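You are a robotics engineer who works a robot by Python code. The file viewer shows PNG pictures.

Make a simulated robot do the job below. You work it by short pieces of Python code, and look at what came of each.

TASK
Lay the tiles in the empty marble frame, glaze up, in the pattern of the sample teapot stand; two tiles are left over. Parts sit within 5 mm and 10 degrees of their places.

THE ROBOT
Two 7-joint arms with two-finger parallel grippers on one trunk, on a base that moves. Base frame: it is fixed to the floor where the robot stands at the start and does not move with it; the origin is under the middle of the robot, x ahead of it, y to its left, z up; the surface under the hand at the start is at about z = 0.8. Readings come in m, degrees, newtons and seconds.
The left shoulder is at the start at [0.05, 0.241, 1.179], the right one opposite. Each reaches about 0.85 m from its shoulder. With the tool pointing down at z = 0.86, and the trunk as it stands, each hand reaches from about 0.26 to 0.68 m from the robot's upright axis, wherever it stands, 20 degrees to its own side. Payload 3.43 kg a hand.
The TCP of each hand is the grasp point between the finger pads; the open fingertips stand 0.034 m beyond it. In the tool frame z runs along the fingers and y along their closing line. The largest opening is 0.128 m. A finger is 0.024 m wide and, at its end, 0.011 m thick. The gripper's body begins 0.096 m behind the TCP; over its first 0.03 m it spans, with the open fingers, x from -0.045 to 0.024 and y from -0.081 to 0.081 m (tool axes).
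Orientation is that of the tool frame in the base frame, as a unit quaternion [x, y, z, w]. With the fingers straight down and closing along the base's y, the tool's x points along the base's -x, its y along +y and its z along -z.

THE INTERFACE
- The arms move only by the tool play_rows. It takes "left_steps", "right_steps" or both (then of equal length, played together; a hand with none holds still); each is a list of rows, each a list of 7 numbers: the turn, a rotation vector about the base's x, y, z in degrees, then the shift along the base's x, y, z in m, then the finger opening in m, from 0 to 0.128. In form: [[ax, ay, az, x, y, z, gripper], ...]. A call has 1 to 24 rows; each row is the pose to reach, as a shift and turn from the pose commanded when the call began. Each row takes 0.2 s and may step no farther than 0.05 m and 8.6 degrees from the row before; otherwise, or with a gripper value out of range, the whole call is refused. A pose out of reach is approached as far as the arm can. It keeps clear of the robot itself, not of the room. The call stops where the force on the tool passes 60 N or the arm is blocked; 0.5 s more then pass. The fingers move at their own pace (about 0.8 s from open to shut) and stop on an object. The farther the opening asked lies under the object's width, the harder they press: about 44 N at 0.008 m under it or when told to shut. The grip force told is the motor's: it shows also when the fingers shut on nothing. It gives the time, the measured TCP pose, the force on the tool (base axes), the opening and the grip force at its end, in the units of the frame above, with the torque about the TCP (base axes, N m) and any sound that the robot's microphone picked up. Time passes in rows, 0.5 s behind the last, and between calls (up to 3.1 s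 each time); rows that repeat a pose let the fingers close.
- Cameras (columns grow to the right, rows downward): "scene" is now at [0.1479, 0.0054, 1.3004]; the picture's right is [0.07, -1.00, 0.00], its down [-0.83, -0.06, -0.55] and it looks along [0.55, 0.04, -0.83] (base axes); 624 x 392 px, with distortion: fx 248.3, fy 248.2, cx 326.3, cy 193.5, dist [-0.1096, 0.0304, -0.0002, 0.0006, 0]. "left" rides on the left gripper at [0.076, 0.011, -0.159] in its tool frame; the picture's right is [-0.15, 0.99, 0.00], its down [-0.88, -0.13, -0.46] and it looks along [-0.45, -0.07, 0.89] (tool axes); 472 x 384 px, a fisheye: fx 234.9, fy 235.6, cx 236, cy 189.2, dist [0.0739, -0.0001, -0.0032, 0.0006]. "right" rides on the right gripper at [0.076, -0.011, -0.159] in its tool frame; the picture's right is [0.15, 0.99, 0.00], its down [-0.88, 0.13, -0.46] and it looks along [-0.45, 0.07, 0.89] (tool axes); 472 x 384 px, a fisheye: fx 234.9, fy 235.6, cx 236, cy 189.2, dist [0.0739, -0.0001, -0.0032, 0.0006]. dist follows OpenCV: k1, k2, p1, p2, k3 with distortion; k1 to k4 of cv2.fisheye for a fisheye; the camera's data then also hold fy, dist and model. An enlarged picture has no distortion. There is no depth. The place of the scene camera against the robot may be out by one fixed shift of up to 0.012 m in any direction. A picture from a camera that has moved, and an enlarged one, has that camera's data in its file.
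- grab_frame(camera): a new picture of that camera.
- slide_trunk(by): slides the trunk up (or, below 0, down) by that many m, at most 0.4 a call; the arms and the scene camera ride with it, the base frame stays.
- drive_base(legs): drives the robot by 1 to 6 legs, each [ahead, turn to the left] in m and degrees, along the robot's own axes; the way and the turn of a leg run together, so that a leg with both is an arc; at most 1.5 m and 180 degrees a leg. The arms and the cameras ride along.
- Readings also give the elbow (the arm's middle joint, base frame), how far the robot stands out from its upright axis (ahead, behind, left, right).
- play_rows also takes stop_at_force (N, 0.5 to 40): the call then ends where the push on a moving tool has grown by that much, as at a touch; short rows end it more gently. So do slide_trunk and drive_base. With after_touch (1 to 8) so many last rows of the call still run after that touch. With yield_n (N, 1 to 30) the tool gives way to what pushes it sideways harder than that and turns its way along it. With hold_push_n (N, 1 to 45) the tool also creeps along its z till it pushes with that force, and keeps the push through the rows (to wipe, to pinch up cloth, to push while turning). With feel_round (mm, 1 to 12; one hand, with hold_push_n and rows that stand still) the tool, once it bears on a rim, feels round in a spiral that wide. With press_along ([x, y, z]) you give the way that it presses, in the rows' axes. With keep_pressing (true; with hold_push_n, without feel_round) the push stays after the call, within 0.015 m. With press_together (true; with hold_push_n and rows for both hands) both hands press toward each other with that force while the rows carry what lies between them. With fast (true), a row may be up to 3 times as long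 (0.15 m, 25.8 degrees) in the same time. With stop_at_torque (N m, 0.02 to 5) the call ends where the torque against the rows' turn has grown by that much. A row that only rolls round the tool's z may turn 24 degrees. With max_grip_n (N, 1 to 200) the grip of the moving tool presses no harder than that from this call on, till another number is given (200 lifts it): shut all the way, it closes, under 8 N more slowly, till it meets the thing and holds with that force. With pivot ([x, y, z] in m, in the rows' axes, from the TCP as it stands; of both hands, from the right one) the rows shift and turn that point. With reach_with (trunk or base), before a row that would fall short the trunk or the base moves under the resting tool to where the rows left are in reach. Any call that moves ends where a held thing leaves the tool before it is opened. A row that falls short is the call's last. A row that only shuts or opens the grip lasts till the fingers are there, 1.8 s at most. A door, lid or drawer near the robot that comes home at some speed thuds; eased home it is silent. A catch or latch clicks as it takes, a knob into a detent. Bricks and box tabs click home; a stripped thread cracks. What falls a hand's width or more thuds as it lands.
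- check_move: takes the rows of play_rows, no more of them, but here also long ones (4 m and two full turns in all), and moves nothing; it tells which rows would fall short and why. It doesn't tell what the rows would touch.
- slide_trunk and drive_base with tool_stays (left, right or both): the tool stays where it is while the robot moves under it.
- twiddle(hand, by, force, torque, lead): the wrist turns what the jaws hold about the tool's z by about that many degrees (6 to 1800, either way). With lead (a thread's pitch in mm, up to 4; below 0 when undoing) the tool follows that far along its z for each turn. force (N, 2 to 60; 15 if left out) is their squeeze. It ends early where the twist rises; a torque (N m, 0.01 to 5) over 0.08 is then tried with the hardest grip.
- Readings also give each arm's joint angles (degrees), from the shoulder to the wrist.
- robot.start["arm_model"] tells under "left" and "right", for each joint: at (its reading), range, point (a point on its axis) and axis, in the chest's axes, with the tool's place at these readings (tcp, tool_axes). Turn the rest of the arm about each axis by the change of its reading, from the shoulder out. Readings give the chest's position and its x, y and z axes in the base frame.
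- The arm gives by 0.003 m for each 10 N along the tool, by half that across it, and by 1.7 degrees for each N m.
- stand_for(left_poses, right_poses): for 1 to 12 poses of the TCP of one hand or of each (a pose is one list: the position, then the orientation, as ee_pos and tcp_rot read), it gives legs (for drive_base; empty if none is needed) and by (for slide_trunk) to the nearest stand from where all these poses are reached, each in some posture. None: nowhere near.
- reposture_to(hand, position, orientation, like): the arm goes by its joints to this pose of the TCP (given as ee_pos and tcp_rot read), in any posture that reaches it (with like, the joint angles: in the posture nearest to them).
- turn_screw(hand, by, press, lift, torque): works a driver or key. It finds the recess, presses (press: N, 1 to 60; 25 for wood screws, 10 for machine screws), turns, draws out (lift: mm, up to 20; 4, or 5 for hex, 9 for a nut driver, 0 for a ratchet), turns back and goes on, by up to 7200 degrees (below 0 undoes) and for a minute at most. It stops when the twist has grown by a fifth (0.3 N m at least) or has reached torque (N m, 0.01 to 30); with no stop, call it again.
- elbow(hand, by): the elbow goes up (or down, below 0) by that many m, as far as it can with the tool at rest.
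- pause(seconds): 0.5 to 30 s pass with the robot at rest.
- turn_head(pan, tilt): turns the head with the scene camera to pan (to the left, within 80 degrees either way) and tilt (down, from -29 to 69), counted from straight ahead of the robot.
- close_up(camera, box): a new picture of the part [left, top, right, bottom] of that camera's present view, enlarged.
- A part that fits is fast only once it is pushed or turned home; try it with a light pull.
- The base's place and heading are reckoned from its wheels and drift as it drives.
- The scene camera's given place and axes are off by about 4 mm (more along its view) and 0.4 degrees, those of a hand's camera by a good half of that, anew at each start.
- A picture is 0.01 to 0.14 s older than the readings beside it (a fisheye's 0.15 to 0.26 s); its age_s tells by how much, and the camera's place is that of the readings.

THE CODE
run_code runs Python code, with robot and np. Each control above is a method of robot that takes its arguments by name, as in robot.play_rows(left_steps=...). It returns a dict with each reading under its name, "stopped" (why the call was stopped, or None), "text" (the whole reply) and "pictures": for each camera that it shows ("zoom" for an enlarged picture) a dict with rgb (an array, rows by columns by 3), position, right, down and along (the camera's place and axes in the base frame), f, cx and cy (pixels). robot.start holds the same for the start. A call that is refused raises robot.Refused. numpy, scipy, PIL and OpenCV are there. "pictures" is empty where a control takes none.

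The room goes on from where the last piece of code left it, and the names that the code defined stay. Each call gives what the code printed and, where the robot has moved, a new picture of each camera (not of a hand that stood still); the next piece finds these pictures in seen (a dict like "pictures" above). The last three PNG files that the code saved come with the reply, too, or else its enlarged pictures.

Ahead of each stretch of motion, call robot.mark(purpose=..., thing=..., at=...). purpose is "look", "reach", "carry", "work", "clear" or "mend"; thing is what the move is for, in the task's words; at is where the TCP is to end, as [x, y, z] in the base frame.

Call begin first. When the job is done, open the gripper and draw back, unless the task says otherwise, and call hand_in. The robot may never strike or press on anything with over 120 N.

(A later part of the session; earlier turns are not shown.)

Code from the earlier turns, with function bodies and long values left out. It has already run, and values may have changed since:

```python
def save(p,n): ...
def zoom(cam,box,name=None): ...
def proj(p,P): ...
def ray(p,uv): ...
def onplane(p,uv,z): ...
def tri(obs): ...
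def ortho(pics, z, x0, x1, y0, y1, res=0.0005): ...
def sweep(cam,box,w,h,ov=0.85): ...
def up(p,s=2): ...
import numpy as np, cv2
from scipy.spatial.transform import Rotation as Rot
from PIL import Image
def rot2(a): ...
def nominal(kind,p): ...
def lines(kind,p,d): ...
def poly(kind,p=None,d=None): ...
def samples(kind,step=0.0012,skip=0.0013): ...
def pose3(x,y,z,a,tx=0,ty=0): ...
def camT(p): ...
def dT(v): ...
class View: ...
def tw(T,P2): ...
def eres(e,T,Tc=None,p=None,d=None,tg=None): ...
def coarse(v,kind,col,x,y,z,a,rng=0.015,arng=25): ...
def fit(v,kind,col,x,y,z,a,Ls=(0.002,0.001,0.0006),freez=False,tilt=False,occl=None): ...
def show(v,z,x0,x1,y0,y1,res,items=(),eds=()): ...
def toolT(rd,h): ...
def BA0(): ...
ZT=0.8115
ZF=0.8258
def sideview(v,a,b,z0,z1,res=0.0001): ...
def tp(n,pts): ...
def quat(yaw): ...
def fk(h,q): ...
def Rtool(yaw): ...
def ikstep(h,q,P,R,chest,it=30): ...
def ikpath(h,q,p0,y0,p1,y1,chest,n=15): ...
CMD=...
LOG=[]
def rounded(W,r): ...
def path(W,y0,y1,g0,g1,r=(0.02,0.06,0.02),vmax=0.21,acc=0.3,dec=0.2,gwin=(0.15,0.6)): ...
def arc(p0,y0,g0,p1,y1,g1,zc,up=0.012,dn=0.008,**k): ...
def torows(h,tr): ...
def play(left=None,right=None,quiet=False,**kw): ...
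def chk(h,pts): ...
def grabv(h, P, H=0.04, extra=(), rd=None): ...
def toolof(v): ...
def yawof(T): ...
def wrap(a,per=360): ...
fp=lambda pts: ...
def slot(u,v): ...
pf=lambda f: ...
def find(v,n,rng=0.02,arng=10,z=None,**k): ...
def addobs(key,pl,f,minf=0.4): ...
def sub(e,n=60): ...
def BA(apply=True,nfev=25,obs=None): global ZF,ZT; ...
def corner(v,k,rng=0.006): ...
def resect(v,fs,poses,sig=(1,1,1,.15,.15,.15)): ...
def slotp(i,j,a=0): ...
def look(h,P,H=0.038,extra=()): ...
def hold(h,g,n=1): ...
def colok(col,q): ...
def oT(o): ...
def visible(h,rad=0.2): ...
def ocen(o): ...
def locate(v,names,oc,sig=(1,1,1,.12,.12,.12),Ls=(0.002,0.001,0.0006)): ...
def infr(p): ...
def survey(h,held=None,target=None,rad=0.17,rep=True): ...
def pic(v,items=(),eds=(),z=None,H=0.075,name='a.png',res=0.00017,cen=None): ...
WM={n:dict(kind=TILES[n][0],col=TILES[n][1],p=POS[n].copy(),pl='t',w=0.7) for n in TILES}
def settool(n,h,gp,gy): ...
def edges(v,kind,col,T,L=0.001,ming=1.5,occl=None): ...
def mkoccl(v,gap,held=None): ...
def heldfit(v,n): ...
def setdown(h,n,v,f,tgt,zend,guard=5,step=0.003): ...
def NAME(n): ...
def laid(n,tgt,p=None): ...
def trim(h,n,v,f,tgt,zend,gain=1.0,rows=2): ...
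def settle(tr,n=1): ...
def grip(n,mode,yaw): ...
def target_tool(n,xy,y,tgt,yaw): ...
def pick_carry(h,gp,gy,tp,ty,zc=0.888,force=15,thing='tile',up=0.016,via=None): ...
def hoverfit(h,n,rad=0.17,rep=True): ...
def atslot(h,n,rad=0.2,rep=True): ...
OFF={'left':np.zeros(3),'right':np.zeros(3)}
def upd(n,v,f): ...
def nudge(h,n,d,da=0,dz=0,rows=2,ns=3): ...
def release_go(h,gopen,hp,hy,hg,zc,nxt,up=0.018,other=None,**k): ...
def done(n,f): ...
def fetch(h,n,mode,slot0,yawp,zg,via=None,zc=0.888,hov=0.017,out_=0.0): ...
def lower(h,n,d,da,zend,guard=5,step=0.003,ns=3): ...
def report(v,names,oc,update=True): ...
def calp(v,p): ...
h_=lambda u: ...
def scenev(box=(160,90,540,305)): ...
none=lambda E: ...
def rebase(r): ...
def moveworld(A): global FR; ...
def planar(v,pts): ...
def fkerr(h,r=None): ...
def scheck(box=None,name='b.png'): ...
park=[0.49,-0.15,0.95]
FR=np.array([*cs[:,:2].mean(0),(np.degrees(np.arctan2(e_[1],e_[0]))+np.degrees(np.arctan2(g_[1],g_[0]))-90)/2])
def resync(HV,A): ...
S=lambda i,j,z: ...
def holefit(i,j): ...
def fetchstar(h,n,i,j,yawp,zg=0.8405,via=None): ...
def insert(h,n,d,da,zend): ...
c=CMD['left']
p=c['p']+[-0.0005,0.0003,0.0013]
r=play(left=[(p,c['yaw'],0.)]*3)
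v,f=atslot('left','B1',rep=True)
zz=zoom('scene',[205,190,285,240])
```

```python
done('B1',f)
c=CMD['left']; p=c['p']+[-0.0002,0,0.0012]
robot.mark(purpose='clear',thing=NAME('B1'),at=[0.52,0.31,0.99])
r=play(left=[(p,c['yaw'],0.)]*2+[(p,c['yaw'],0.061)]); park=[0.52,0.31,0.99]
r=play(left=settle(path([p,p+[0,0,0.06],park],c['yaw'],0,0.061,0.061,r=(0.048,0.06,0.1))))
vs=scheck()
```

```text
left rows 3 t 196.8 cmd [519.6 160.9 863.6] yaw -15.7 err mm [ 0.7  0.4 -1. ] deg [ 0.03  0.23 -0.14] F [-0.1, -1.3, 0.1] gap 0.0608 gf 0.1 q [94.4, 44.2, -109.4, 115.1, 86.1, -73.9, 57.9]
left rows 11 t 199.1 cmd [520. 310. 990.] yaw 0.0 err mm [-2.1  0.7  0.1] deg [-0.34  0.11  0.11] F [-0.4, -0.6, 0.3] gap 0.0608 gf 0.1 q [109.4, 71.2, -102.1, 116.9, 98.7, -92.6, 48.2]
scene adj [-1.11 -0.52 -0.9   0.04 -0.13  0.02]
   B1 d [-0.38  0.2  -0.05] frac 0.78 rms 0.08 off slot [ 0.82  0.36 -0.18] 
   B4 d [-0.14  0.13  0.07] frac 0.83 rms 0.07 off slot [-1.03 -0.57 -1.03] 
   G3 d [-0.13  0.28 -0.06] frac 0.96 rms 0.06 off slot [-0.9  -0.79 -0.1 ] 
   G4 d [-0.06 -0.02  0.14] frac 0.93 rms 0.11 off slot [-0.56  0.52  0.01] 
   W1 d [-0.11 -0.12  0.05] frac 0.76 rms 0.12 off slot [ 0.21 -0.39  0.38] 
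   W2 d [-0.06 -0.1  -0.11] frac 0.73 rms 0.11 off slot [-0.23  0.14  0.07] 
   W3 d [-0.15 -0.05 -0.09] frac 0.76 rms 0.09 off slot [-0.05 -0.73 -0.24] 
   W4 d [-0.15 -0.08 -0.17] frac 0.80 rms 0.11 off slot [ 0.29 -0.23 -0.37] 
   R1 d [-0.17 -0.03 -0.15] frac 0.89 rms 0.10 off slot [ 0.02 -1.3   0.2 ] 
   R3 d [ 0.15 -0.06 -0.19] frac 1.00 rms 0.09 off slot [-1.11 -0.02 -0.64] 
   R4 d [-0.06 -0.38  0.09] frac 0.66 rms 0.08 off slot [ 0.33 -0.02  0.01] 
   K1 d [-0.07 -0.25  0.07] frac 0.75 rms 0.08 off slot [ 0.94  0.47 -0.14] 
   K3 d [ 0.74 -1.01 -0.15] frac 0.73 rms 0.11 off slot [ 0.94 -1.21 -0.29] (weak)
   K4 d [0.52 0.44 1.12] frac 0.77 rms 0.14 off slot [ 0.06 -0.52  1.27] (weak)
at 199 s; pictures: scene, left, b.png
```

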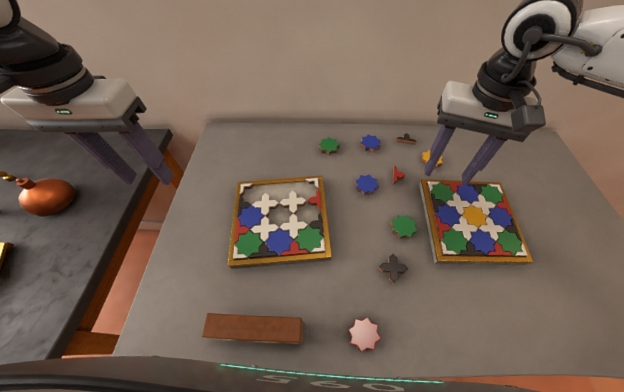

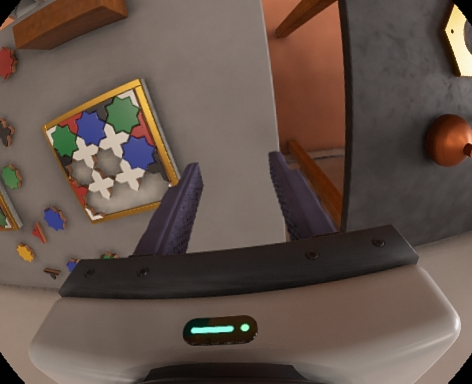

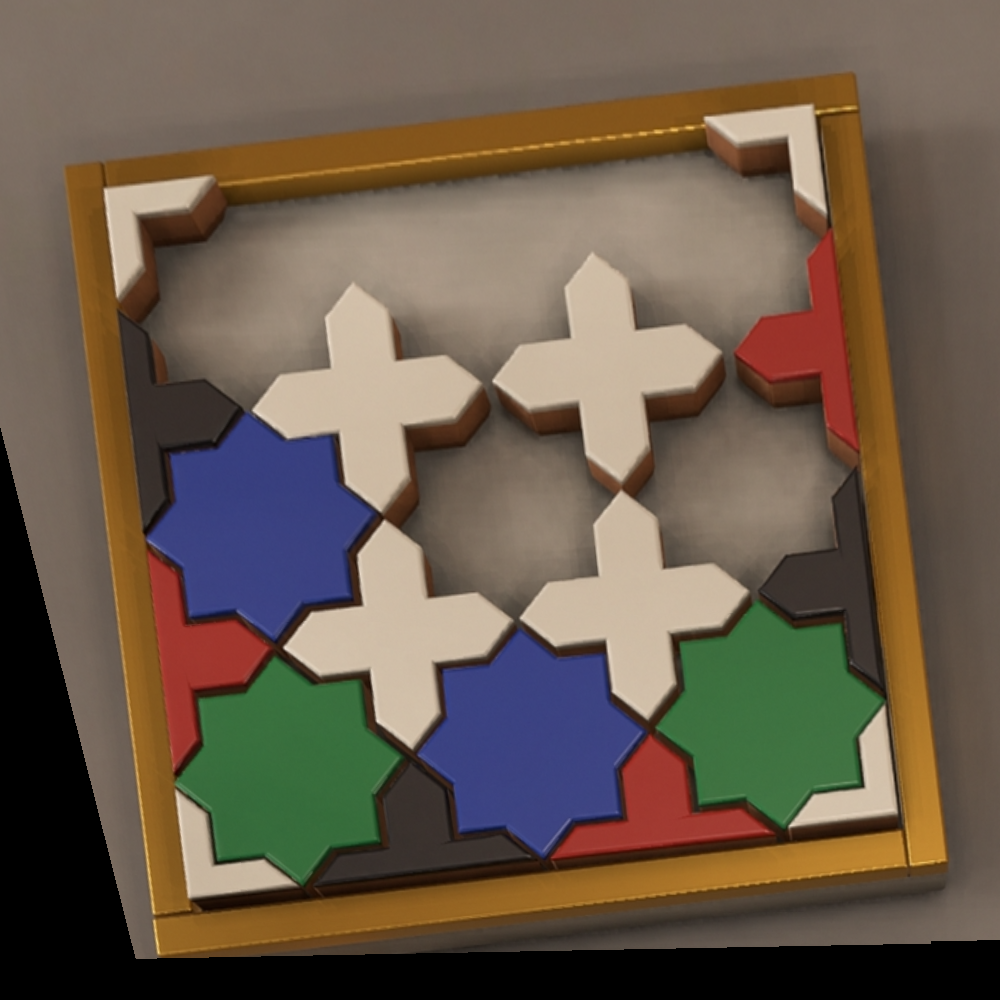

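```python
for n in ('B1','R4','K1'):
    f=vs.fits[n]; WM[n]['p']=np.array([f['x']+0.0001,f['y'],f['a']])
robot.mark(purpose='reach',thing=NAME('K2'),at=[0.796,-0.22,0.837])
r=robot.drive_base(legs=[[0,16.5]]); LOG.append(r); print(r['text'])
rebase(r)
```

```text
clock: 202.6
left_ee_pos: [0.4693, 0.3663, 0.9896]
left_tcp_rot: [-0.074, 0.997, -0.003, 0.0]
left_ft_force: [0.1, 0.0, 0.7]
left_ft_torque: [0.02, -0.02, 0.01]
left_finger_gap: 0.0608
left_grip_force: 0.0
left_joint angles: [109.4, 71.1, -102.1, 116.9, 98.6, -92.6, 48.3]
left_elbow: [0.2251, 0.5458, 1.2092]
right_ee_pos: [0.5996, -0.1619, 0.9498]
right_tcp_rot: [0.059, 0.998, 0.001, -0.001]
right_ft_force: [-0.3, -0.8, 0.3]
right_ft_torque: [0.01, 0.0, 0.0]
right_finger_gap: 0.0609
right_grip_force: 0.1
right_joint angles: [89.6, 45.4, -87.2, 101.1, -89.6, 92.5, -112.0]
right_elbow: [0.4373, -0.4137, 1.174]
trunk travel left (down, up): [-0.345, 0.056]
robot x, y, heading: [0.1178, 0.0035, 5.5]
stands out: [0.514, 0.28, 0.593, 0.51]
chest position: [0.1142, 0.0029, 1.1746]
chest axes: [[0.9954, 0.0956, 0.0], [-0.0956, 0.9954, 0.0], [0.0, 0.0, 1.0]]
head pan, tilt: [4.0, 56.3]
stops so far: 2
stopped in leg 1: the robot was blocked (the scanner: something stands in the base's way); the commanded pose is now the measured one
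left [473.755 366.421 990.   ] 8.36 reading minus cmd [-4.5 -0.1 -0.4] 0.13
right [ 601.351 -161.524  950.031] -6.76 reading minus cmd [-1.8 -0.4 -0.2] -0.01
at 203 s; pictures: scene, right, left
```

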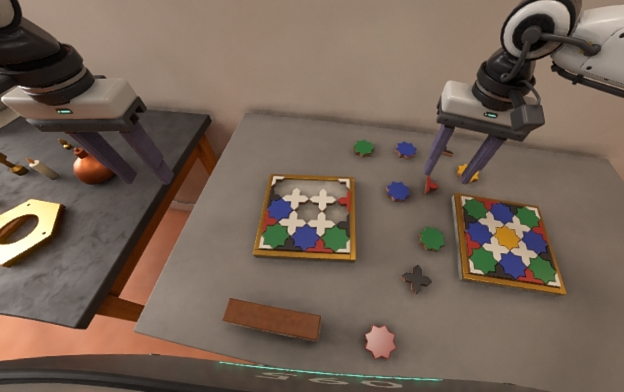

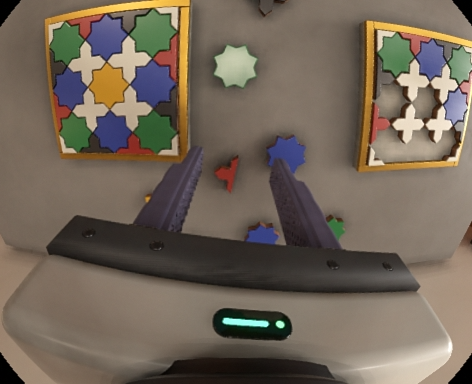

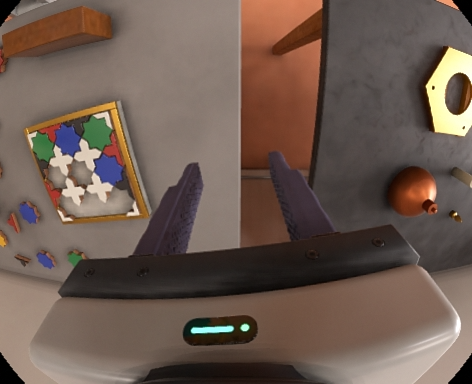

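```python
vs=scenev((215,130,470,360)); names=[n for n in WM if n not in('Y','K2','R2','K3','K4')]
u,sd=locate(vs,names,none,sig=(6,6,3,.15,.15,1),Ls=(0.007,0.005,0.003,0.0015,0.0008)); print(u,sd); A=planar(vs,[o['p'] for o in WM.values()])
HV={}
for h,box in (('left',[0,40,165,280]),('right',[190,5,468,250])):
    w=View(h,sweep(h,box,80,80)); w.fits={}; oc=mkoccl(w,r[h+'_finger_gap'])
    u,sd=locate(w,[n for n in WM if n not in('K3','K4')],oc,sig=(6,6,3,.2,.2,1),Ls=(0.007,0.005,0.003,0.0015,0.0008)); print(h,u,sd); planar(w,[o['p'] for o in WM.values()]); HV[h]=w
    print('located',toolof(w)[:3,3]*1e3,yawof(toolof(w)),'reading',r[h+'_ee_pos'],'cmd',CMD[h]['p']*1e3,CMD[h]['yaw'])
moveworld(A); resync(HV,A); print(FR*[1e3,1e3,1])
src9=r'''
for h_k in CMD: CMD[h_k].setdefault('pitch',0.)
def Rtp(yaw,pitch): return Rot.from_euler('z',yaw,degrees=True).as_matrix()@Rot.from_euler('y',-pitch,degrees=True).as_matrix()@Rtool(0)
def mkrow(h,p,y,pt,g):
    c=CMD[h]; rv=Rot.from_matrix(Rtp(y,pt)@Rtp(c['yaw'],c['pitch']).T).as_rotvec(degrees=True)
    return [float(a) for a in rv]+[float(a) for a in (np.array(p)-c['p'])]+[float(np.clip(g,0,0.128))]
NEXTPITCH={}
def play(left=None,right=None,quiet=False,**kw):
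    tr={h:list(t) for h,t in (('left',left),('right',right)) if t}; n=max(len(t) for t in tr.values())
    for h in tr:
        tr[h]+=[tr[h][-1]]*(n-len(tr[h])); p0=CMD[h]['pitch']; p1=NEXTPITCH.pop(h) if (h in NEXTPITCH and n>6) else p0
        P=np.array([CMD[h]['p']]+[t[0] for t in tr[h]]); hz=np.cumsum(np.linalg.norm(np.diff(P[:,:2],axis=0),axis=1)); w=hz/max(hz[-1],1e-9) if p1!=p0 else np.ones(n)
        tr[h]=[(p,y,p0+(p1-p0)*a,g) for (p,y,g),a in zip(tr[h],w)]
    for i in range(0,n,24):
        r=robot.play_rows(**{h+'_steps':[mkrow(h,*x) for x in t[i:i+24]] for h,t in tr.items()},**kw); LOG.append(r)
        for h,t in tr.items():
            p,y,pt,g=t[i:i+24][-1]; CMD[h].update(p=np.array(p),yaw=y,pitch=pt,g=g)
        if r['stopped']: print('STOPPED',r['stopped']); print(r['text']); break
    if not quiet:
        for h in tr:
            Rm=Rot.from_quat(r[h+'_tcp_rot']).as_matrix(); er=Rot.from_matrix(Rm@Rtp(CMD[h]['yaw'],CMD[h]['pitch']).T).as_rotvec(degrees=True)
            print(h,'rows',n,'t',r['clock'],'cmd',(CMD[h]['p']*1e3).round(1),'yaw %.1f pitch %.1f'%(CMD[h]['yaw'],CMD[h]['pitch']),'err mm',((np.array(r[h+'_ee_pos'])-CMD[h]['p'])*1e3).round(1),'deg',er.round(2),'F',r[h+'_ft_force'],r.get(h+'_mean force'),'gap',r[h+'_finger_gap'],'gf',r[h+'_grip_force'],'q',r[h+'_joint angles'])
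        for l in r['text'].split('\n'):
            if any(w in l for w in ('sound','short','heard','thud','click')): print('  >>',l)
    return r
def chk(h,pts): return robot.check_move(**{h+'_steps':[mkrow(h,p,y,pt,0.06) for p,y,pt in pts]})['text']
def lean(xy,z,yaw,pitch): return np.array([*xy,z-0.034])-Rtp(yaw,pitch)@[0,0,0.034]
def fetch(h,n,mode,slot0,yawp,zg,via=None,zc=0.888,hov=0.017,out_=0.0):
    tgt=slot0.copy(); tgt[:2]-=rot2(slot0[2])@[out_,0]; WM[n]['slot0']=slot0; pt=CMD[h]['pitch']
    xy,y=grip(n,mode,CMD[h]['yaw'])
    if pt: xy=xy+rot2(y)@[(0.007 if mode=='stem' else 0.004)*np.sin(np.radians(pt)),0]
    txy,ty=target_tool(n,xy,y,tgt,yawp); gp=lean(xy,zg,y,pt); tp=lean(txy,zg+ZF-ZT+hov,ty,pt); print('grip',gp,y,'->',tp,ty)
    Tt=np.eye(4); Tt[:3,:3]=Rtp(y,pt); Tt[:3,3]=gp; WM[n]['inhand']=np.linalg.inv(Tt)@oT(WM[n]); WM[n]['zg']=zg; WM[n]['tgt']=tgt
    r=pick_carry(h,gp-OFF[h],y,tp-OFF[h],ty,zc=zc,thing=NAME(n),via=via)
    return atslot(h,n)
'''
open('job4.py','w').write(src9); exec(src9)
gk,yk=grip('K2','stem',-10); gr,yr=grip('R2','stem',-100); gg,yg=grip('G1','star',20); gb,yb=grip('B2','star',-10); gy_,yy=grip('Y','star',-50); print(yk,yr,yg,yb,yy)
S=lambda i,j,z: [*slotp(i,j)[:2],z]
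print(chk('right',[(lean(gk,0.866,yk,6),yk,6),(lean(gk,0.838,yk,6),yk,6),([0.7,-0.07,0.89],-90,6),(S(1.125,-0.5,0.85),-173,6)]))
print(chk('right',[([*gr,0.836],yr,0),(S(1.125,0.5,0.85),-173,0),(S(1,1,0.86),-105,0),(S(0,0,0.86),-60,0),([*gy_,0.84],yy,0),([*gb,0.84],yb,0),(S(1,0,0.86),-16,0),(lean(gg,0.841,yg,4),yg,4),(S(1,-1,0.86),29,4),(S(1,1,0.86),29,4)]))
print(chk('right',[([*gg,0.841],yg,0)]))
```

```text
[-1.013 -1.214 -0.636  0.074 -0.029  0.048] [0.145 0.214 0.144 0.022 0.019 0.009]
shift at the work [0.77 0.35 0.49] turn -0.048
left [-1.607  0.147  0.325  0.048 -0.107  0.118] [0.111 0.071 0.119 0.011 0.014 0.009]
shift at the work [ 0.26 -0.74 -0.32] turn -0.118
located [469.319 366.678 990.45 ] 8.495834895423531 reading [0.4693, 0.3663, 0.9896] cmd [473.755 366.421 990.   ] 8.363533345518336
right [-0.569 -0.936 -0.811  0.028 -0.09   0.131] [0.151 0.092 0.1   0.018 0.023 0.011]
shift at the work [0.53 0.74 0.69] turn -0.131
located [ 599.146 -162.491  949.194] -6.692286316680952 reading [0.5996, -0.1619, 0.9498] cmd [ 601.351 -161.524  950.031] -6.760094159058561
left {'p': array([0.47 , 0.367, 0.991]), 'yaw': np.float64(8.447599698366533), 'g': 0.061}
right {'p': array([ 0.6  , -0.162,  0.949]), 'yaw': np.float64(-6.740521513737953), 'g': 0.061}
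[527.822 101.19    6.728]
-11.168398935129062 -99.05029101996388 24.287107538512355 -10.775052201598456 -60.38344790320666
every row is in reach
every row is in reach
right hand would fall short: row 1 (row 1: joint 7 at its end (1 is at the shoulder); short by 0.007 m and 1.0 degrees; the last pose is in reach with the trunk moved by -0.05 m; with reach_with the robot looks for a place from which the rows are in reach)
at 203 s; pictures: scene, 1146_zoom.png, 1147_zoom.png, 1148_zoom.png
```

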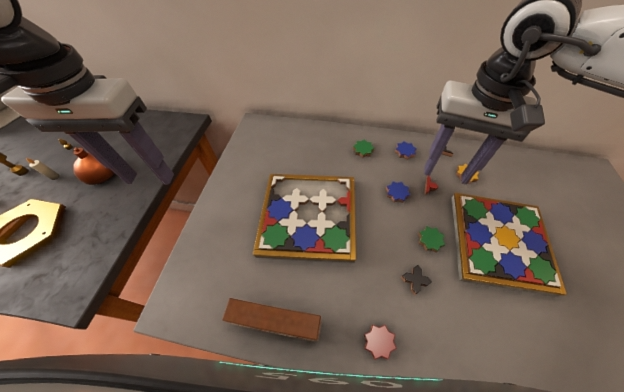

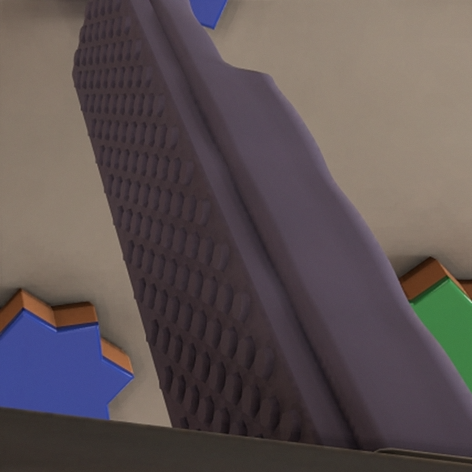

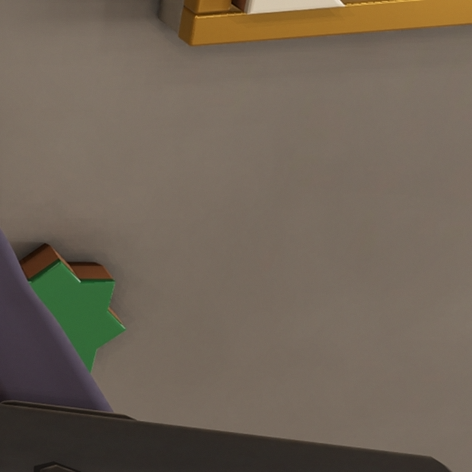

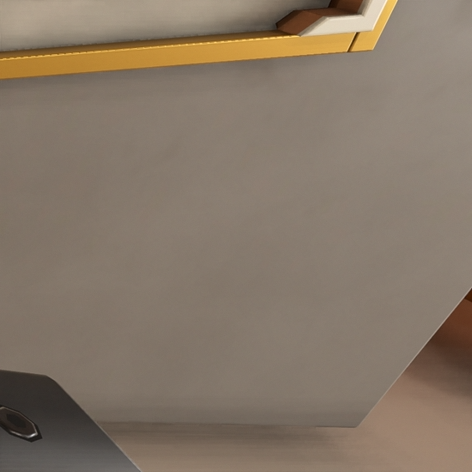

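```python
xy,y=grip('K2','stem',-10); c=CMD['right']; hp=lean(xy,0.866,y,6); NEXTPITCH['right']=6.
robot.mark(purpose='reach',thing=NAME('K2'),at=list(map(float,lean(xy,0.838,y,6))))
r=play(right=settle(path([c['p'],hp+[0,0,0.045],hp],c['yaw'],y,0.061,0.036,r=(0.12,0.06,0.035),dec=0.13,vmax=0.18),2))
v,f=hoverfit('right','K2',rad=0.2)
```

```text
right rows 14 t 206.2 cmd [ 794.4 -219.6  865.8] yaw -11.2 pitch 6.0 err mm [ 1.4 -0.   0.7] deg [0.37 0.2  0.04] F [0.2, -0.3, -0.8] [-0.13, -0.09, -0.18] gap 0.0372 gf 0.0 q [82.3, 22.7, -88.2, 38.2, -96.3, 78.6, -147.5]
view adj [ 0.8  -0.51 -0.62 -0.07 -0.07  0.15] sd [0.37 0.34 0.17 0.09 0.1  0.04] tcp-cmd [ 1.95 -0.3  -0.6 ] yaw err 0.15
K2 coarse 0.63 (776.70 -211.19 811.81) a -11.34 tilt 0.0 0.0 rms 0.03 frac 0.46 mean 0.02 was [ 775.86  -215.897  -11.168]
at 206 s; pictures: scene, right, a.png
```

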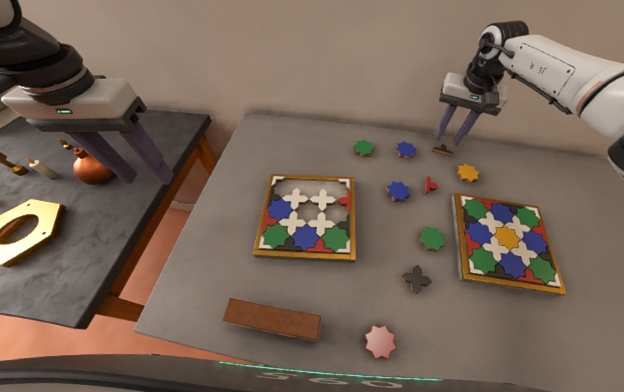

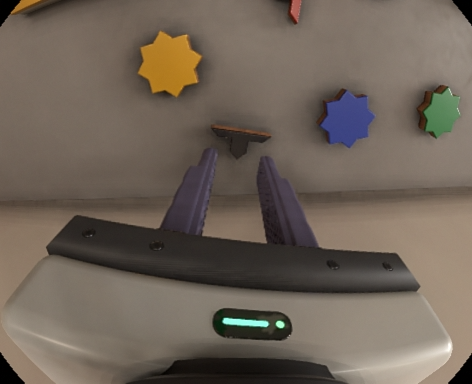

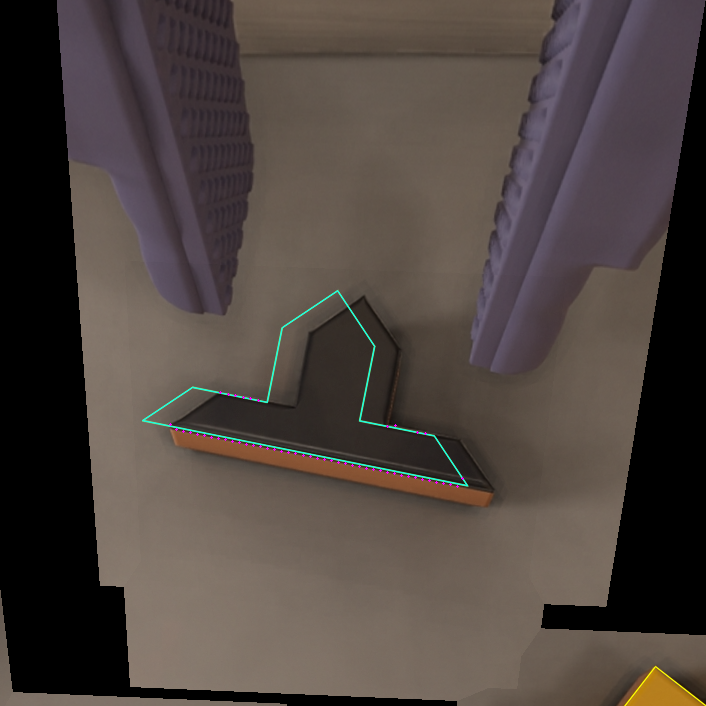

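```python
f=fit(v,'half','black',0.77586,-0.2159,ZT,-11.2,Ls=(0.0015,0.001,0.0006),occl=v.oc); print(pf(f))
WM['K2']['p']=np.array([f['x'],f['y'],f['a']])
pic(v,[('half',f['T'])],[f['e']],z=ZT,H=0.06)
def hoverfit(h,n,rad=0.17,rep=True):
    v=survey(h,rad=rad,rep=False); o=WM[n]
    f=fit(v,o['kind'],o['col'],o['p'][0],o['p'][1],ZT,o['p'][2],occl=v.oc); print(n,pf(f),'was',o['p']*[1e3,1e3,1])
    if f and f['frac']>0.7: o['p']=np.array([f['x'],f['y'],f['a']]); o['w']=1
    else: print('TILE NOT CONFIRMED')
    pic(v,[(o['kind'],f['T'])] if f else [],[f['e']] if f else [],z=ZT,H=0.06,name='h.png'); return v,f
```

```text
(775.79 -215.71 811.81) a -11.32 tilt 0.0 0.0 rms 0.08 frac 0.92 mean 0.00
at 206 s; pictures: a.png
```

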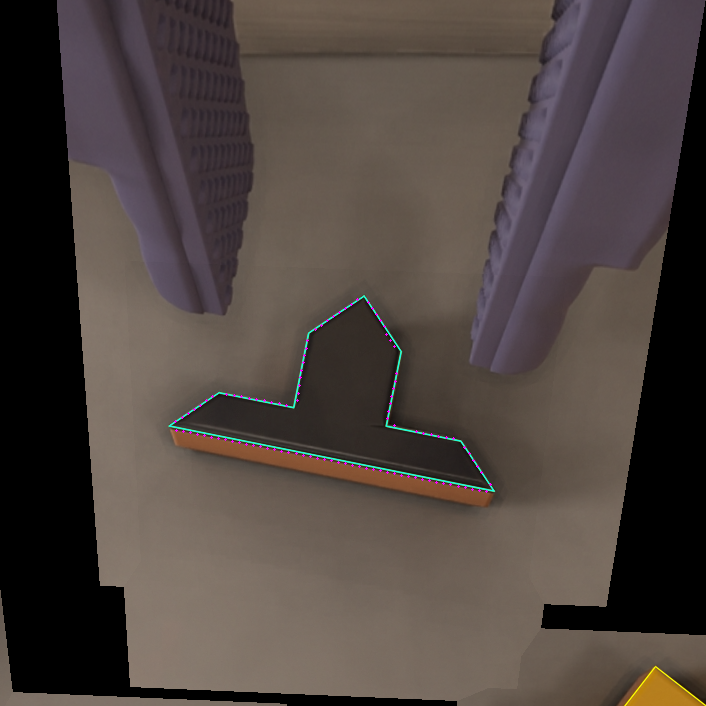

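```python
OFF['right']=np.array([0.001,-0.0001,-0.0003])
v,f=fetch('right','K2','stem',slotp(1.5,-0.5,180),-173,0.838,out_=0.0003,zc=0.89)
```

```text
grip [ 0.795 -0.22   0.838] -11.324802029921983 -> [0.601 0.08  0.869] -173.272267764351
right rows 5 t 209.1 cmd [ 794.1 -219.5  838.1] yaw -11.3 pitch 6.0 err mm [-2.1  1.4  0.2] deg [0.37 0.2  0.19] F [0.4, 0.0, -0.2] None gap 0.0153 gf 12.5 q [79.7, 22.4, -88.6, 37.8, -96.8, 75.9, -147.3]
right rows 29 t 215.5 cmd [600.5  79.8 869.3] yaw -173.3 pitch 6.0 err mm [-0.5 -0.6  1.9] deg [ 0.26 -0.13  0.26] F [0.2, -0.6, -0.1] [0.29, -0.08, -0.36] gap 0.0153 gf 11.5 q [78.4, 0.8, -84.6, 62.9, -97.5, 92.0, 60.2]
view adj [ 1.08  0.13  0.01 -0.13  0.03 -0.13] sd [0.19 0.16 0.13 0.03 0.05 0.02] tcp-cmd [ 1.07 -0.5   0.68] yaw err 0.11
   B1 d [ 0.46  0.04 -0.02] frac 0.75 rms 0.08 off slot [ 1.39  0.33 -0.2 ] 
   W2 d [ 0.41 -0.08 -0.26] frac 0.56 rms 0.07 off slot [ 0.24  0.11 -0.08] 
   K1 d [-1.13 -0.17  0.06] frac 0.47 rms 0.06 off slot [-0.11  0.42 -0.08] (weak)
   c1 d [0.36 0.19 0.26] frac 0.91 rms 0.16 
   c2 d [ 0.12 -0.04 -0.29] frac 0.88 rms 0.12 
expected [621.14  81.69 844.05] -173.18
held  (619.16 81.45 844.05) a -173.14 tilt 0.0 0.0 rms 0.08 frac 0.66 mean 0.05
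freez (619.58 81.58 845.08) a -173.12 tilt 0.0 0.0 rms 0.05 frac 0.67 mean -0.00
tilt  (619.55 81.66 845.00) a -172.88 tilt -0.6 -0.0 rms 0.04 frac 0.66 mean -0.00
held minus target (frame axes) [-1.9  -0.3   0.14] top above laid tops 18.04
at 216 s; pictures: scene, right, a.png
```

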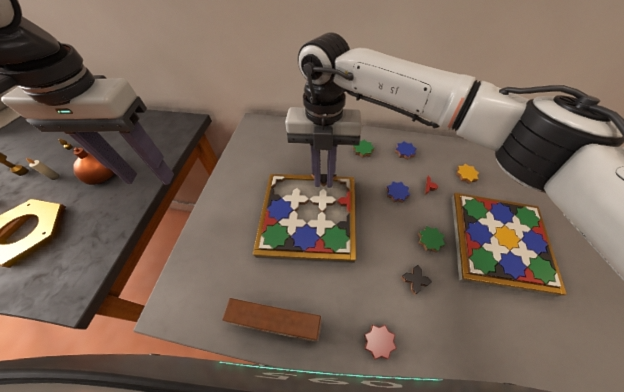

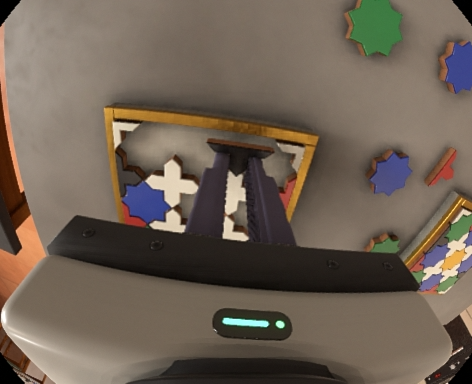

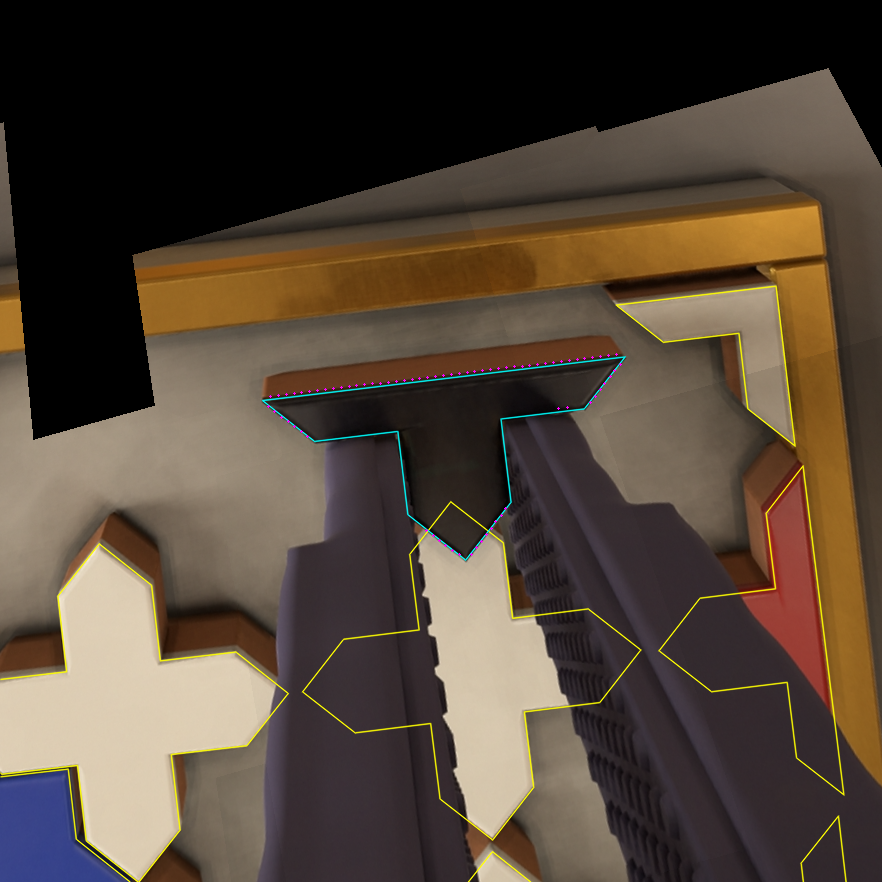

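```python
upd('K2',v,f)
def lower(h,n,d,da,zend,guard=5,step=0.003,ns=3):
    c=CMD[h]; xy=c['p'][:2]+np.array(d)*1e-3; y=c['yaw']+da; z0=c['p'][2]
    robot.mark(purpose='carry',thing=NAME(n),at=[float(xy[0]),float(xy[1]),float(zend)])
    zs=[z0-0.0008,z0-0.002]; k=int(np.ceil((zs[-1]-zend-0.002)/step)); zs+=list(np.linspace(zs[-1],zend+0.002,k+1)[1:])+[zend+0.0006,zend]
    return play(**{h:settle([(np.array([*xy,z]),y,0.) for z in zs],ns)},stop_at_force=guard)
r=lower('right','K2',[2.0,0.35],-0.1,0.8525)
v,f=atslot('right','K2')
```

```text
right rows 12 t 218.1 cmd [602.5  80.1 852.5] yaw -173.4 pitch 6.0 err mm [-1.2 -0.4  1.5] deg [ 0.25 -0.13  0.25] F [-0.2, 0.1, 0.2] [0.14, -0.48, 0.36] gap 0.0153 gf 11.7 q [77.1, 0.2, -85.5, 61.1, -98.4, 90.4, 59.2]
view adj [ 1.19  0.36  0.32 -0.02  0.09 -0.09] sd [0.18 0.15 0.12 0.03 0.06 0.02] tcp-cmd [1.09 0.13 0.76] yaw err 0.21
   B1 d [-0.16 -0.01 -0.07] frac 0.40 rms 0.08 off slot [ 1.22  0.35 -0.27] (weak)
   W2 d [-0.04  0.02 -0.02] frac 0.49 rms 0.08 off slot [ 0.2   0.12 -0.11] (weak)
   K1 d [-1.14 -0.19 -0.04] frac 0.47 rms 0.09 off slot [-0.12  0.4  -0.17] (weak)
   c1 d [-0.08 -0.05 -0.13] frac 0.95 rms 0.14 
   c2 d [ 0.11 -0.09 -0.2 ] frac 0.88 rms 0.14 
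expected [621.16  82.43 827.29] -173.14
held  (621.15 82.48 827.29) a -173.10 tilt 0.0 0.0 rms 0.05 frac 0.42 mean 0.02
freez (621.20 82.50 827.41) a -173.10 tilt 0.0 0.0 rms 0.05 frac 0.42 mean 0.02
tilt  (621.22 82.60 827.50) a -172.89 tilt -0.6 -0.2 rms 0.05 frac 0.42 mean 0.01
held minus target (frame axes) [0.19 0.49 0.17] top above laid tops 1.28
at 218 s; pictures: scene, right, a.png
```

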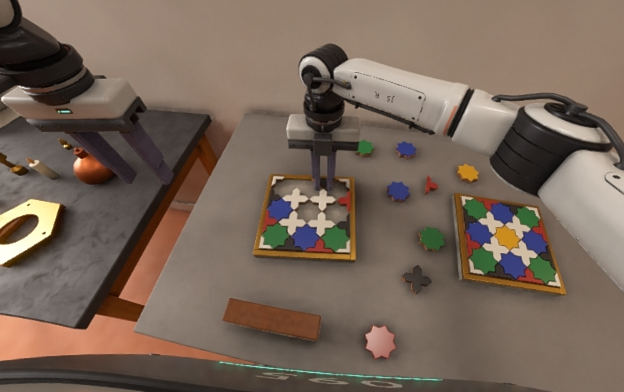

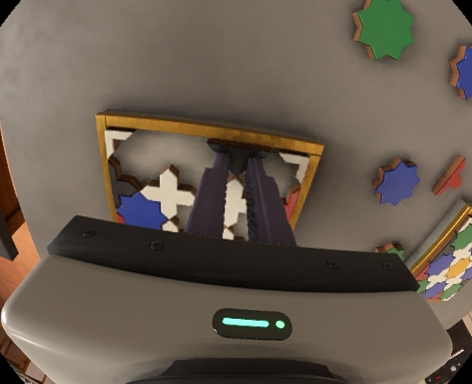

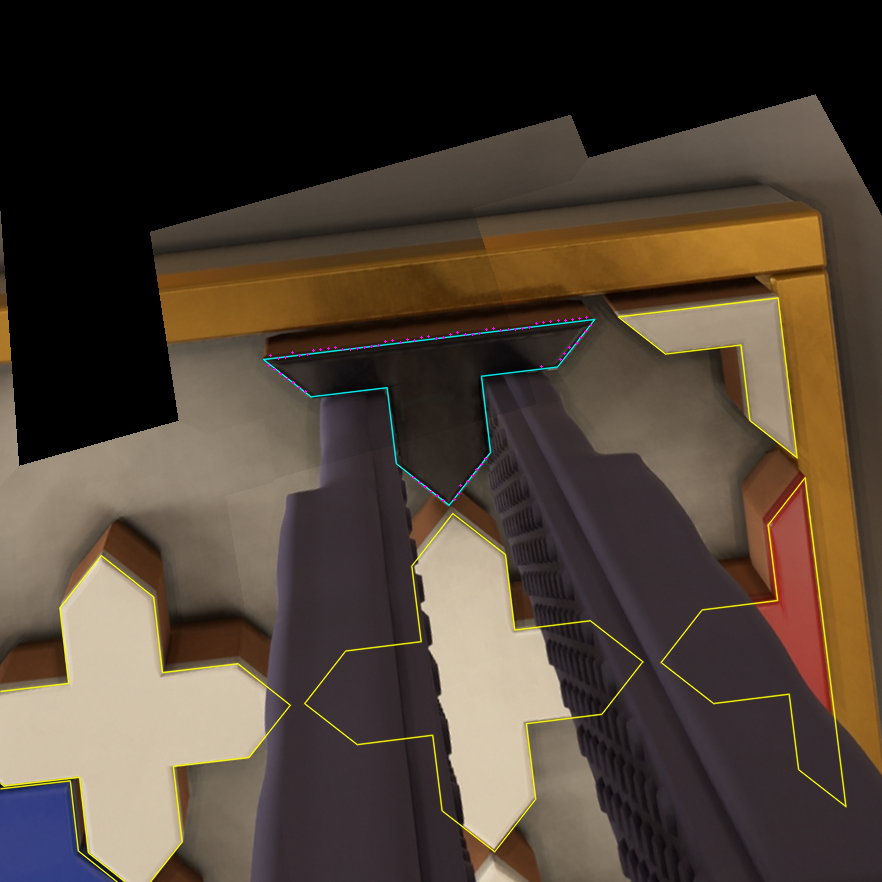

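```python
done('K2',f)
OFF['right']=np.array([0.0006,0.0,0.0002])
xy,y=grip('R2','stem',-100); print(xy,y); NEXTPITCH['right']=0.
r=release_go('right',0.024,[*(xy-OFF['right'][:2]),0.864],y,0.036,0.888,NAME('R2'),up=0.02,dec=0.13,vmax=0.19)
v,f=hoverfit('right','R2',rad=0.2)
vs=scheck()
```

```text
[ 0.653 -0.185] -99.05029101996388
opened 0.0246 218.9
right rows 16 t 222.2 cmd [ 652.4 -185.1  864. ] yaw -99.1 pitch 0.0 err mm [-0.7  1.4  0.9] deg [0.   0.   0.13] F [0.4, 1.0, 0.2] None gap 0.0366 gf 0.1 q [78.5, 42.0, -86.2, 86.4, -98.2, 85.6, -31.2]
view adj [-0.08  0.06  0.93 -0.02  0.02  0.09] sd [0.28 0.39 0.13 0.1  0.06 0.03] tcp-cmd [-0.25  0.15  1.19] yaw err 0.20
R2 (656.32 -162.84 811.81) a -99.19 tilt 0.0 0.0 rms 0.06 frac 1.00 mean 0.02 was [ 656.571 -162.91   -99.05 ]
scene adj [-0.99 -0.02 -0.84  0.02 -0.11 -0.03]
   B1 d [-0.43 -0.03  0.05] frac 0.80 rms 0.08 off slot [ 0.95  0.35 -0.15] 
   B4 d [-0.13  0.13  0.05] frac 0.85 rms 0.07 off slot [-1.02 -0.57 -1.06] 
   G3 d [-0.15  0.28 -0.08] frac 0.94 rms 0.05 off slot [-0.93 -0.79 -0.11] 
   G4 d [-0.02 -0.03  0.05] frac 0.98 rms 0.11 off slot [-0.52  0.5  -0.09] 
   W1 d [-0.04 -0.13 -0.02] frac 0.79 rms 0.12 off slot [ 0.29 -0.41  0.31] 
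   W2 d [-0.39 -0.04  0.05] frac 0.74 rms 0.12 off slot [-0.16  0.11 -0.03] 
   W3 d [ 0.   -0.04  0.03] frac 0.88 rms 0.12 off slot [ 0.1  -0.74 -0.12] 
   W4 d [-0.04 -0.06 -0.  ] frac 0.93 rms 0.13 off slot [ 0.4  -0.22 -0.21] 
   R1 d [-0.09 -0.08 -0.17] frac 0.81 rms 0.08 off slot [ 0.09 -1.36  0.18] 
   R3 d [ 0.14 -0.09 -0.19] frac 1.00 rms 0.09 off slot [-1.11 -0.05 -0.64] 
   R4 d [ 0.38  0.04 -0.04] frac 0.75 rms 0.14 off slot [ 0.82 -0.04 -0.03] 
   K1 d [ 0.   -0.02 -0.03] frac 0.76 rms 0.07 off slot [ 1.04  0.44 -0.17] 
   K2 d [-0.62  0.01  0.06] frac 0.59 rms 0.07 off slot [-0.12  0.58  0.23] 
   K3 d [ 0.09 -0.43  0.02] frac 0.77 rms 0.10 off slot [ 0.37 -0.56 -0.12] 
   K4 d [0.54 0.47 1.19] frac 0.69 rms 0.12 off slot [ 0.08 -0.49  1.34] (weak)
at 222 s; pictures: scene, right, h.png, b.png
```

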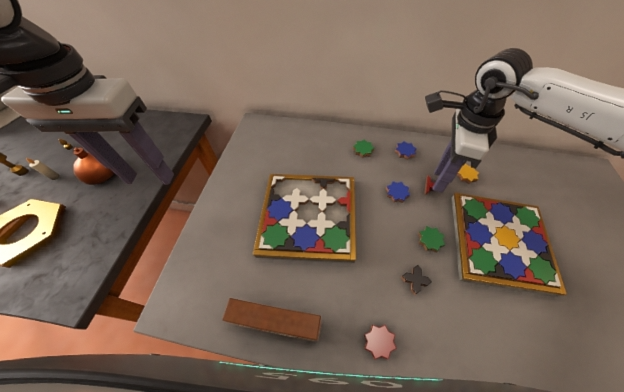

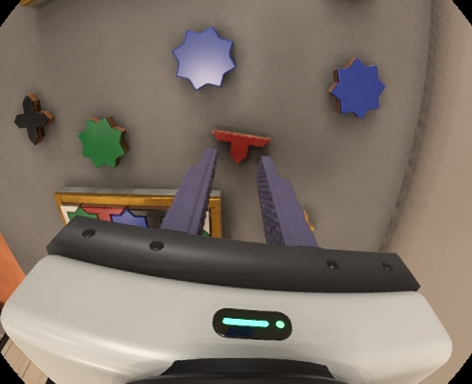

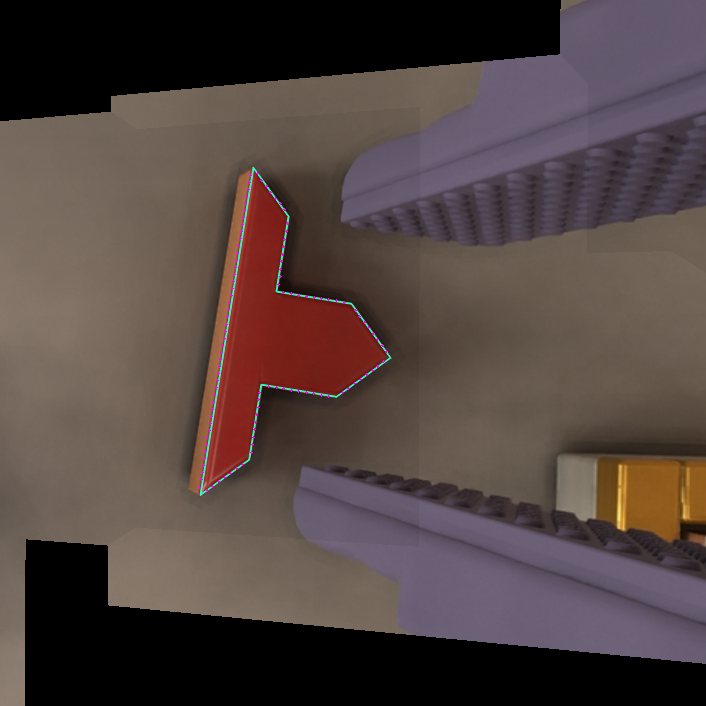

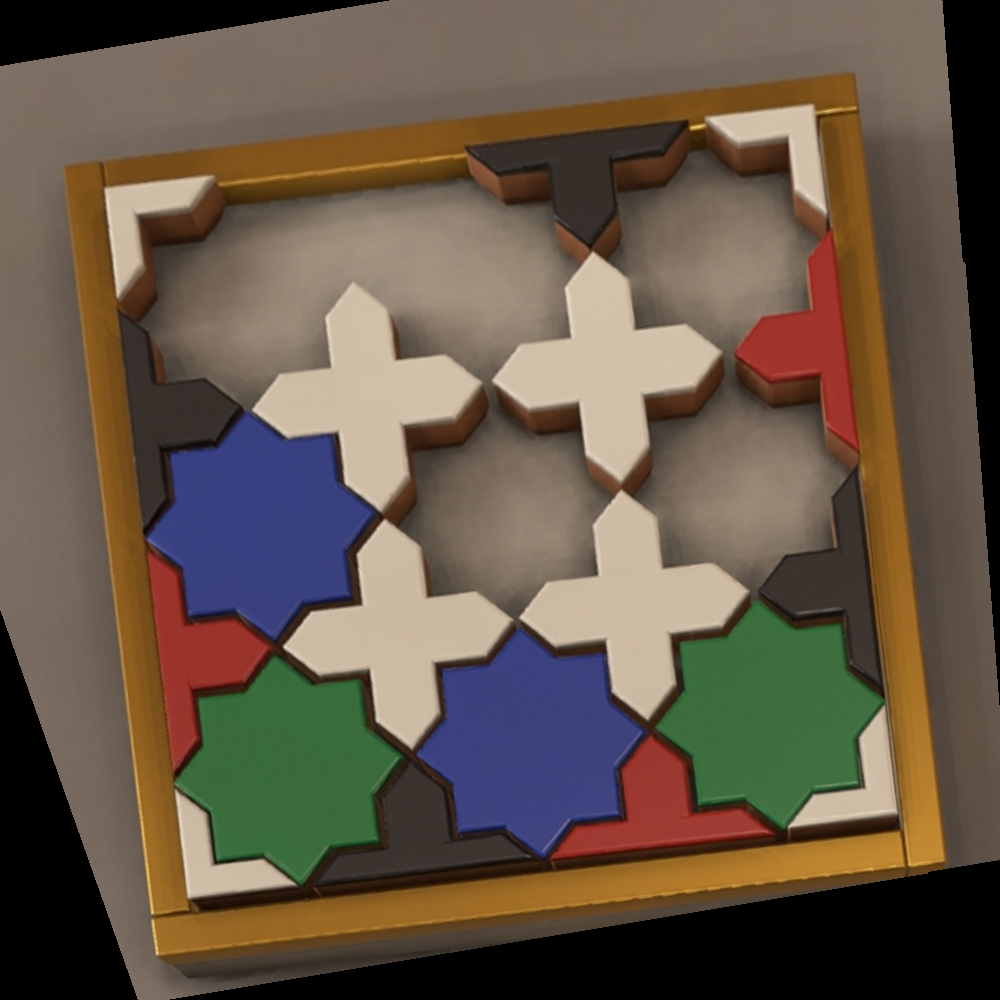

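```python
def grip(n,mode,yaw):
    o=WM[n]; a=o['p'][2]
    if mode=='stem': xy=o['p'][:2]+rot2(a)@[0.0231,0]; y=yaw+wrap(a-yaw,180)
    elif mode=='basetip': xy=o['p'][:2]+rot2(a)@[0.0149,0]; y=yaw+wrap(a+90-yaw,180)
    elif mode=='cross': xy=o['p'][:2]; y=yaw+wrap(a+45-yaw,90)
    elif mode=='star': xy=o['p'][:2]; y=yaw+wrap(a+22.5-yaw,45)
    return xy.copy(),y
OFF['right']=np.array([0.0003,0.0,0.0005])
s=slotp(1.5,0.5+0.2/60,180)
v,f=fetch('right','R2','stem',s,-173,0.837,out_=0.0005,zc=0.888); WM['R2']['slot0']=slotp(1.5,0.5,180)
```

```text
grip [ 0.653 -0.186  0.837] -99.18797501590406 -> [0.591 0.139 0.868] -173.272267764351
right rows 5 t 225.3 cmd [ 652.3 -185.6  836.5] yaw -99.2 pitch 0.0 err mm [-1.5  0.9  1.1] deg [0.  0.  0.1] F [-0.2, 0.4, 0.4] None gap 0.0154 gf 12.3 q [76.0, 41.1, -87.1, 84.7, -99.9, 82.6, -31.6]
right rows 20 t 229.6 cmd [590.9 139.1 867.7] yaw -173.3 pitch 0.0 err mm [-0.9 -0.2 -0.1] deg [-0.23 -0.01  0.27] F [-0.6, -0.4, -0.2] [0.07, 0.07, 0.03] gap 0.0153 gf 12.3 q [78.7, -8.2, -86.4, 58.4, -102.3, 88.7, 65.0]
view adj [-0.21  1.31  0.28 -0.09 -0.17 -0.02] sd [0.17 0.28 0.17 0.07 0.04 0.03] tcp-cmd [ 0.28  0.83 -0.31] yaw err 0.16
   W1 d [ 0.01 -0.14 -0.08] frac 0.32 rms 0.07 off slot [ 0.33 -0.43  0.25] (weak)
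   R1 d [-0.08  0.15 -0.2 ] frac 0.72 rms 0.12 off slot [ 0.12 -1.13  0.15] 
   K1 d [ 0.76  0.18 -0.24] frac 0.62 rms 0.06 off slot [ 1.81  0.55 -0.38] 
   K2 d [-0.52  1.03  0.13] frac 0.74 rms 0.11 off slot [0.09 1.57 0.3 ] (weak)
   c1 d [0.05 0.09 0.14] frac 0.89 rms 0.13 
   c2 d [ 0.17 -0.15 -0.35] frac 1.00 rms 0.15 
expected [614.24 142.58 842.29] -173.12
held  (611.85 142.23 842.29) a -173.35 tilt 0.0 0.0 rms 0.11 frac 0.68 mean -0.08
freez (611.60 142.16 841.51) a -173.29 tilt 0.0 0.0 rms 0.05 frac 0.54 mean -0.00
tilt  (612.26 143.72 844.43) a -169.12 tilt -14.6 -1.9 rms 0.05 frac 0.53 mean -0.00
held minus target (frame axes) [-2.24  0.71 -0.08] top above laid tops 16.27
at 230 s; pictures: scene, right, a.png
```

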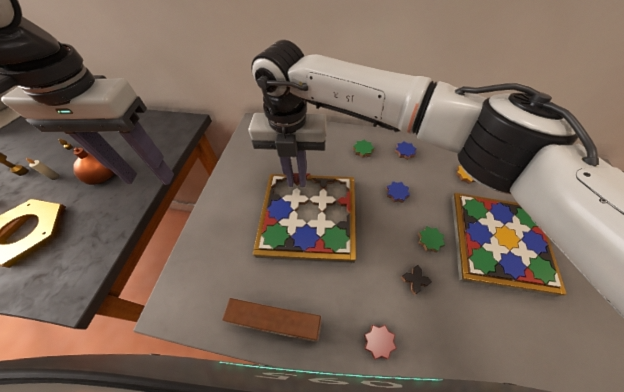

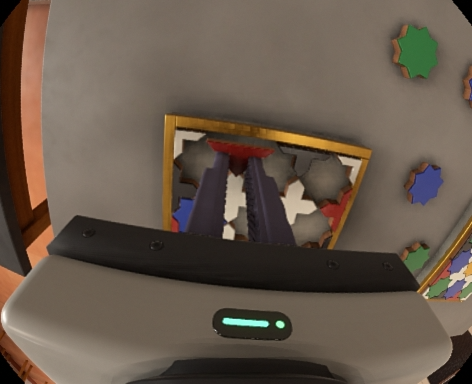

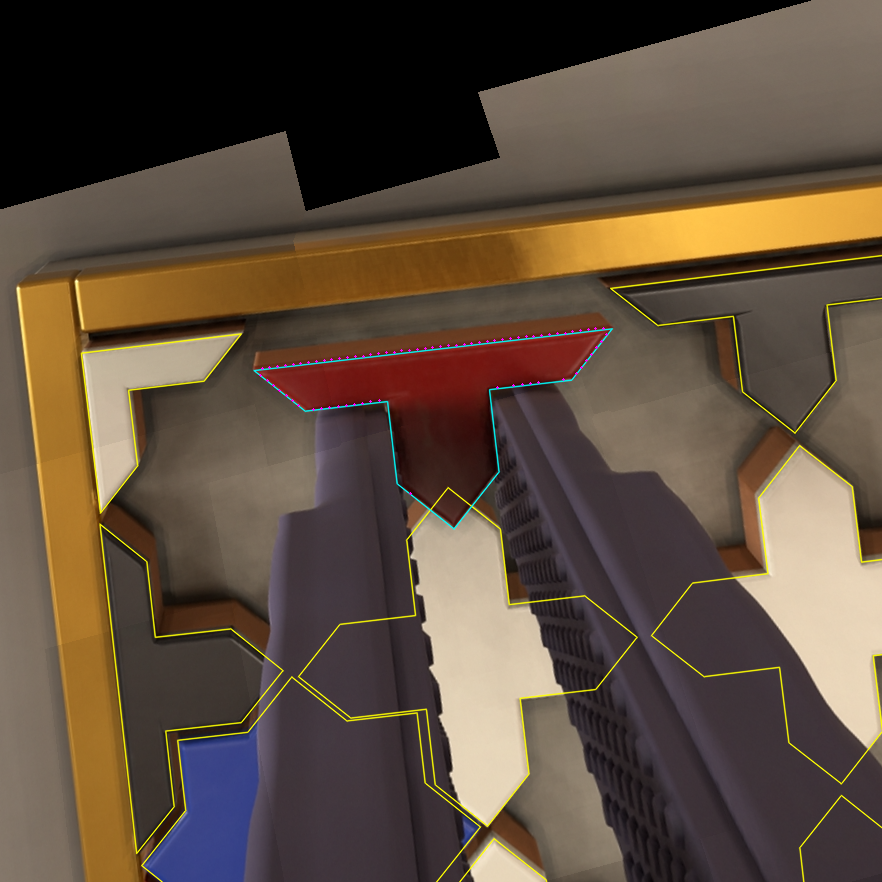

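```python
WM['K1']['p']=np.array([*slotp(0.5+1.15/60,1.5+0.45/60)[:2],FR[2]-90.2]); WM['K1']['w']=0.9
upd('R2',v,f)
r=lower('right','R2',[2.15,-0.1],0.0,0.8518)
v,f=atslot('right','R2',rep=False)
```

```text
right rows 11 t 232.0 cmd [593.1 139.  851.8] yaw -173.3 pitch 0.0 err mm [ 0.4 -0.4  2.1] deg [-0.23 -0.01  0.27] F [-0.3, -0.6, 0.7] [-0.23, -0.05, 0.11] gap 0.0153 gf 12.2 q [77.6, -9.0, -87.2, 56.3, -102.9, 87.3, 63.8]
view adj [ 1.46  1.03  0.4  -0.05  0.06 -0.05] sd [0.19 0.27 0.16 0.07 0.05 0.03] tcp-cmd [1.29 0.77 1.3 ] yaw err 0.13
expected [614.88 142.05 827.88] -173.38
held  (614.84 142.13 827.88) a -173.56 tilt 0.0 0.0 rms 0.13 frac 0.76 mean -0.09
freez (614.48 142.05 826.77) a -173.49 tilt 0.0 0.0 rms 0.09 frac 0.64 mean -0.00
tilt  (614.32 142.58 826.48) a -171.85 tilt -5.6 -1.2 rms 0.08 frac 0.63 mean 0.00
held minus target (frame axes) [ 0.71  0.26 -0.28] top above laid tops 1.86
at 232 s; pictures: scene, right, a.png
```

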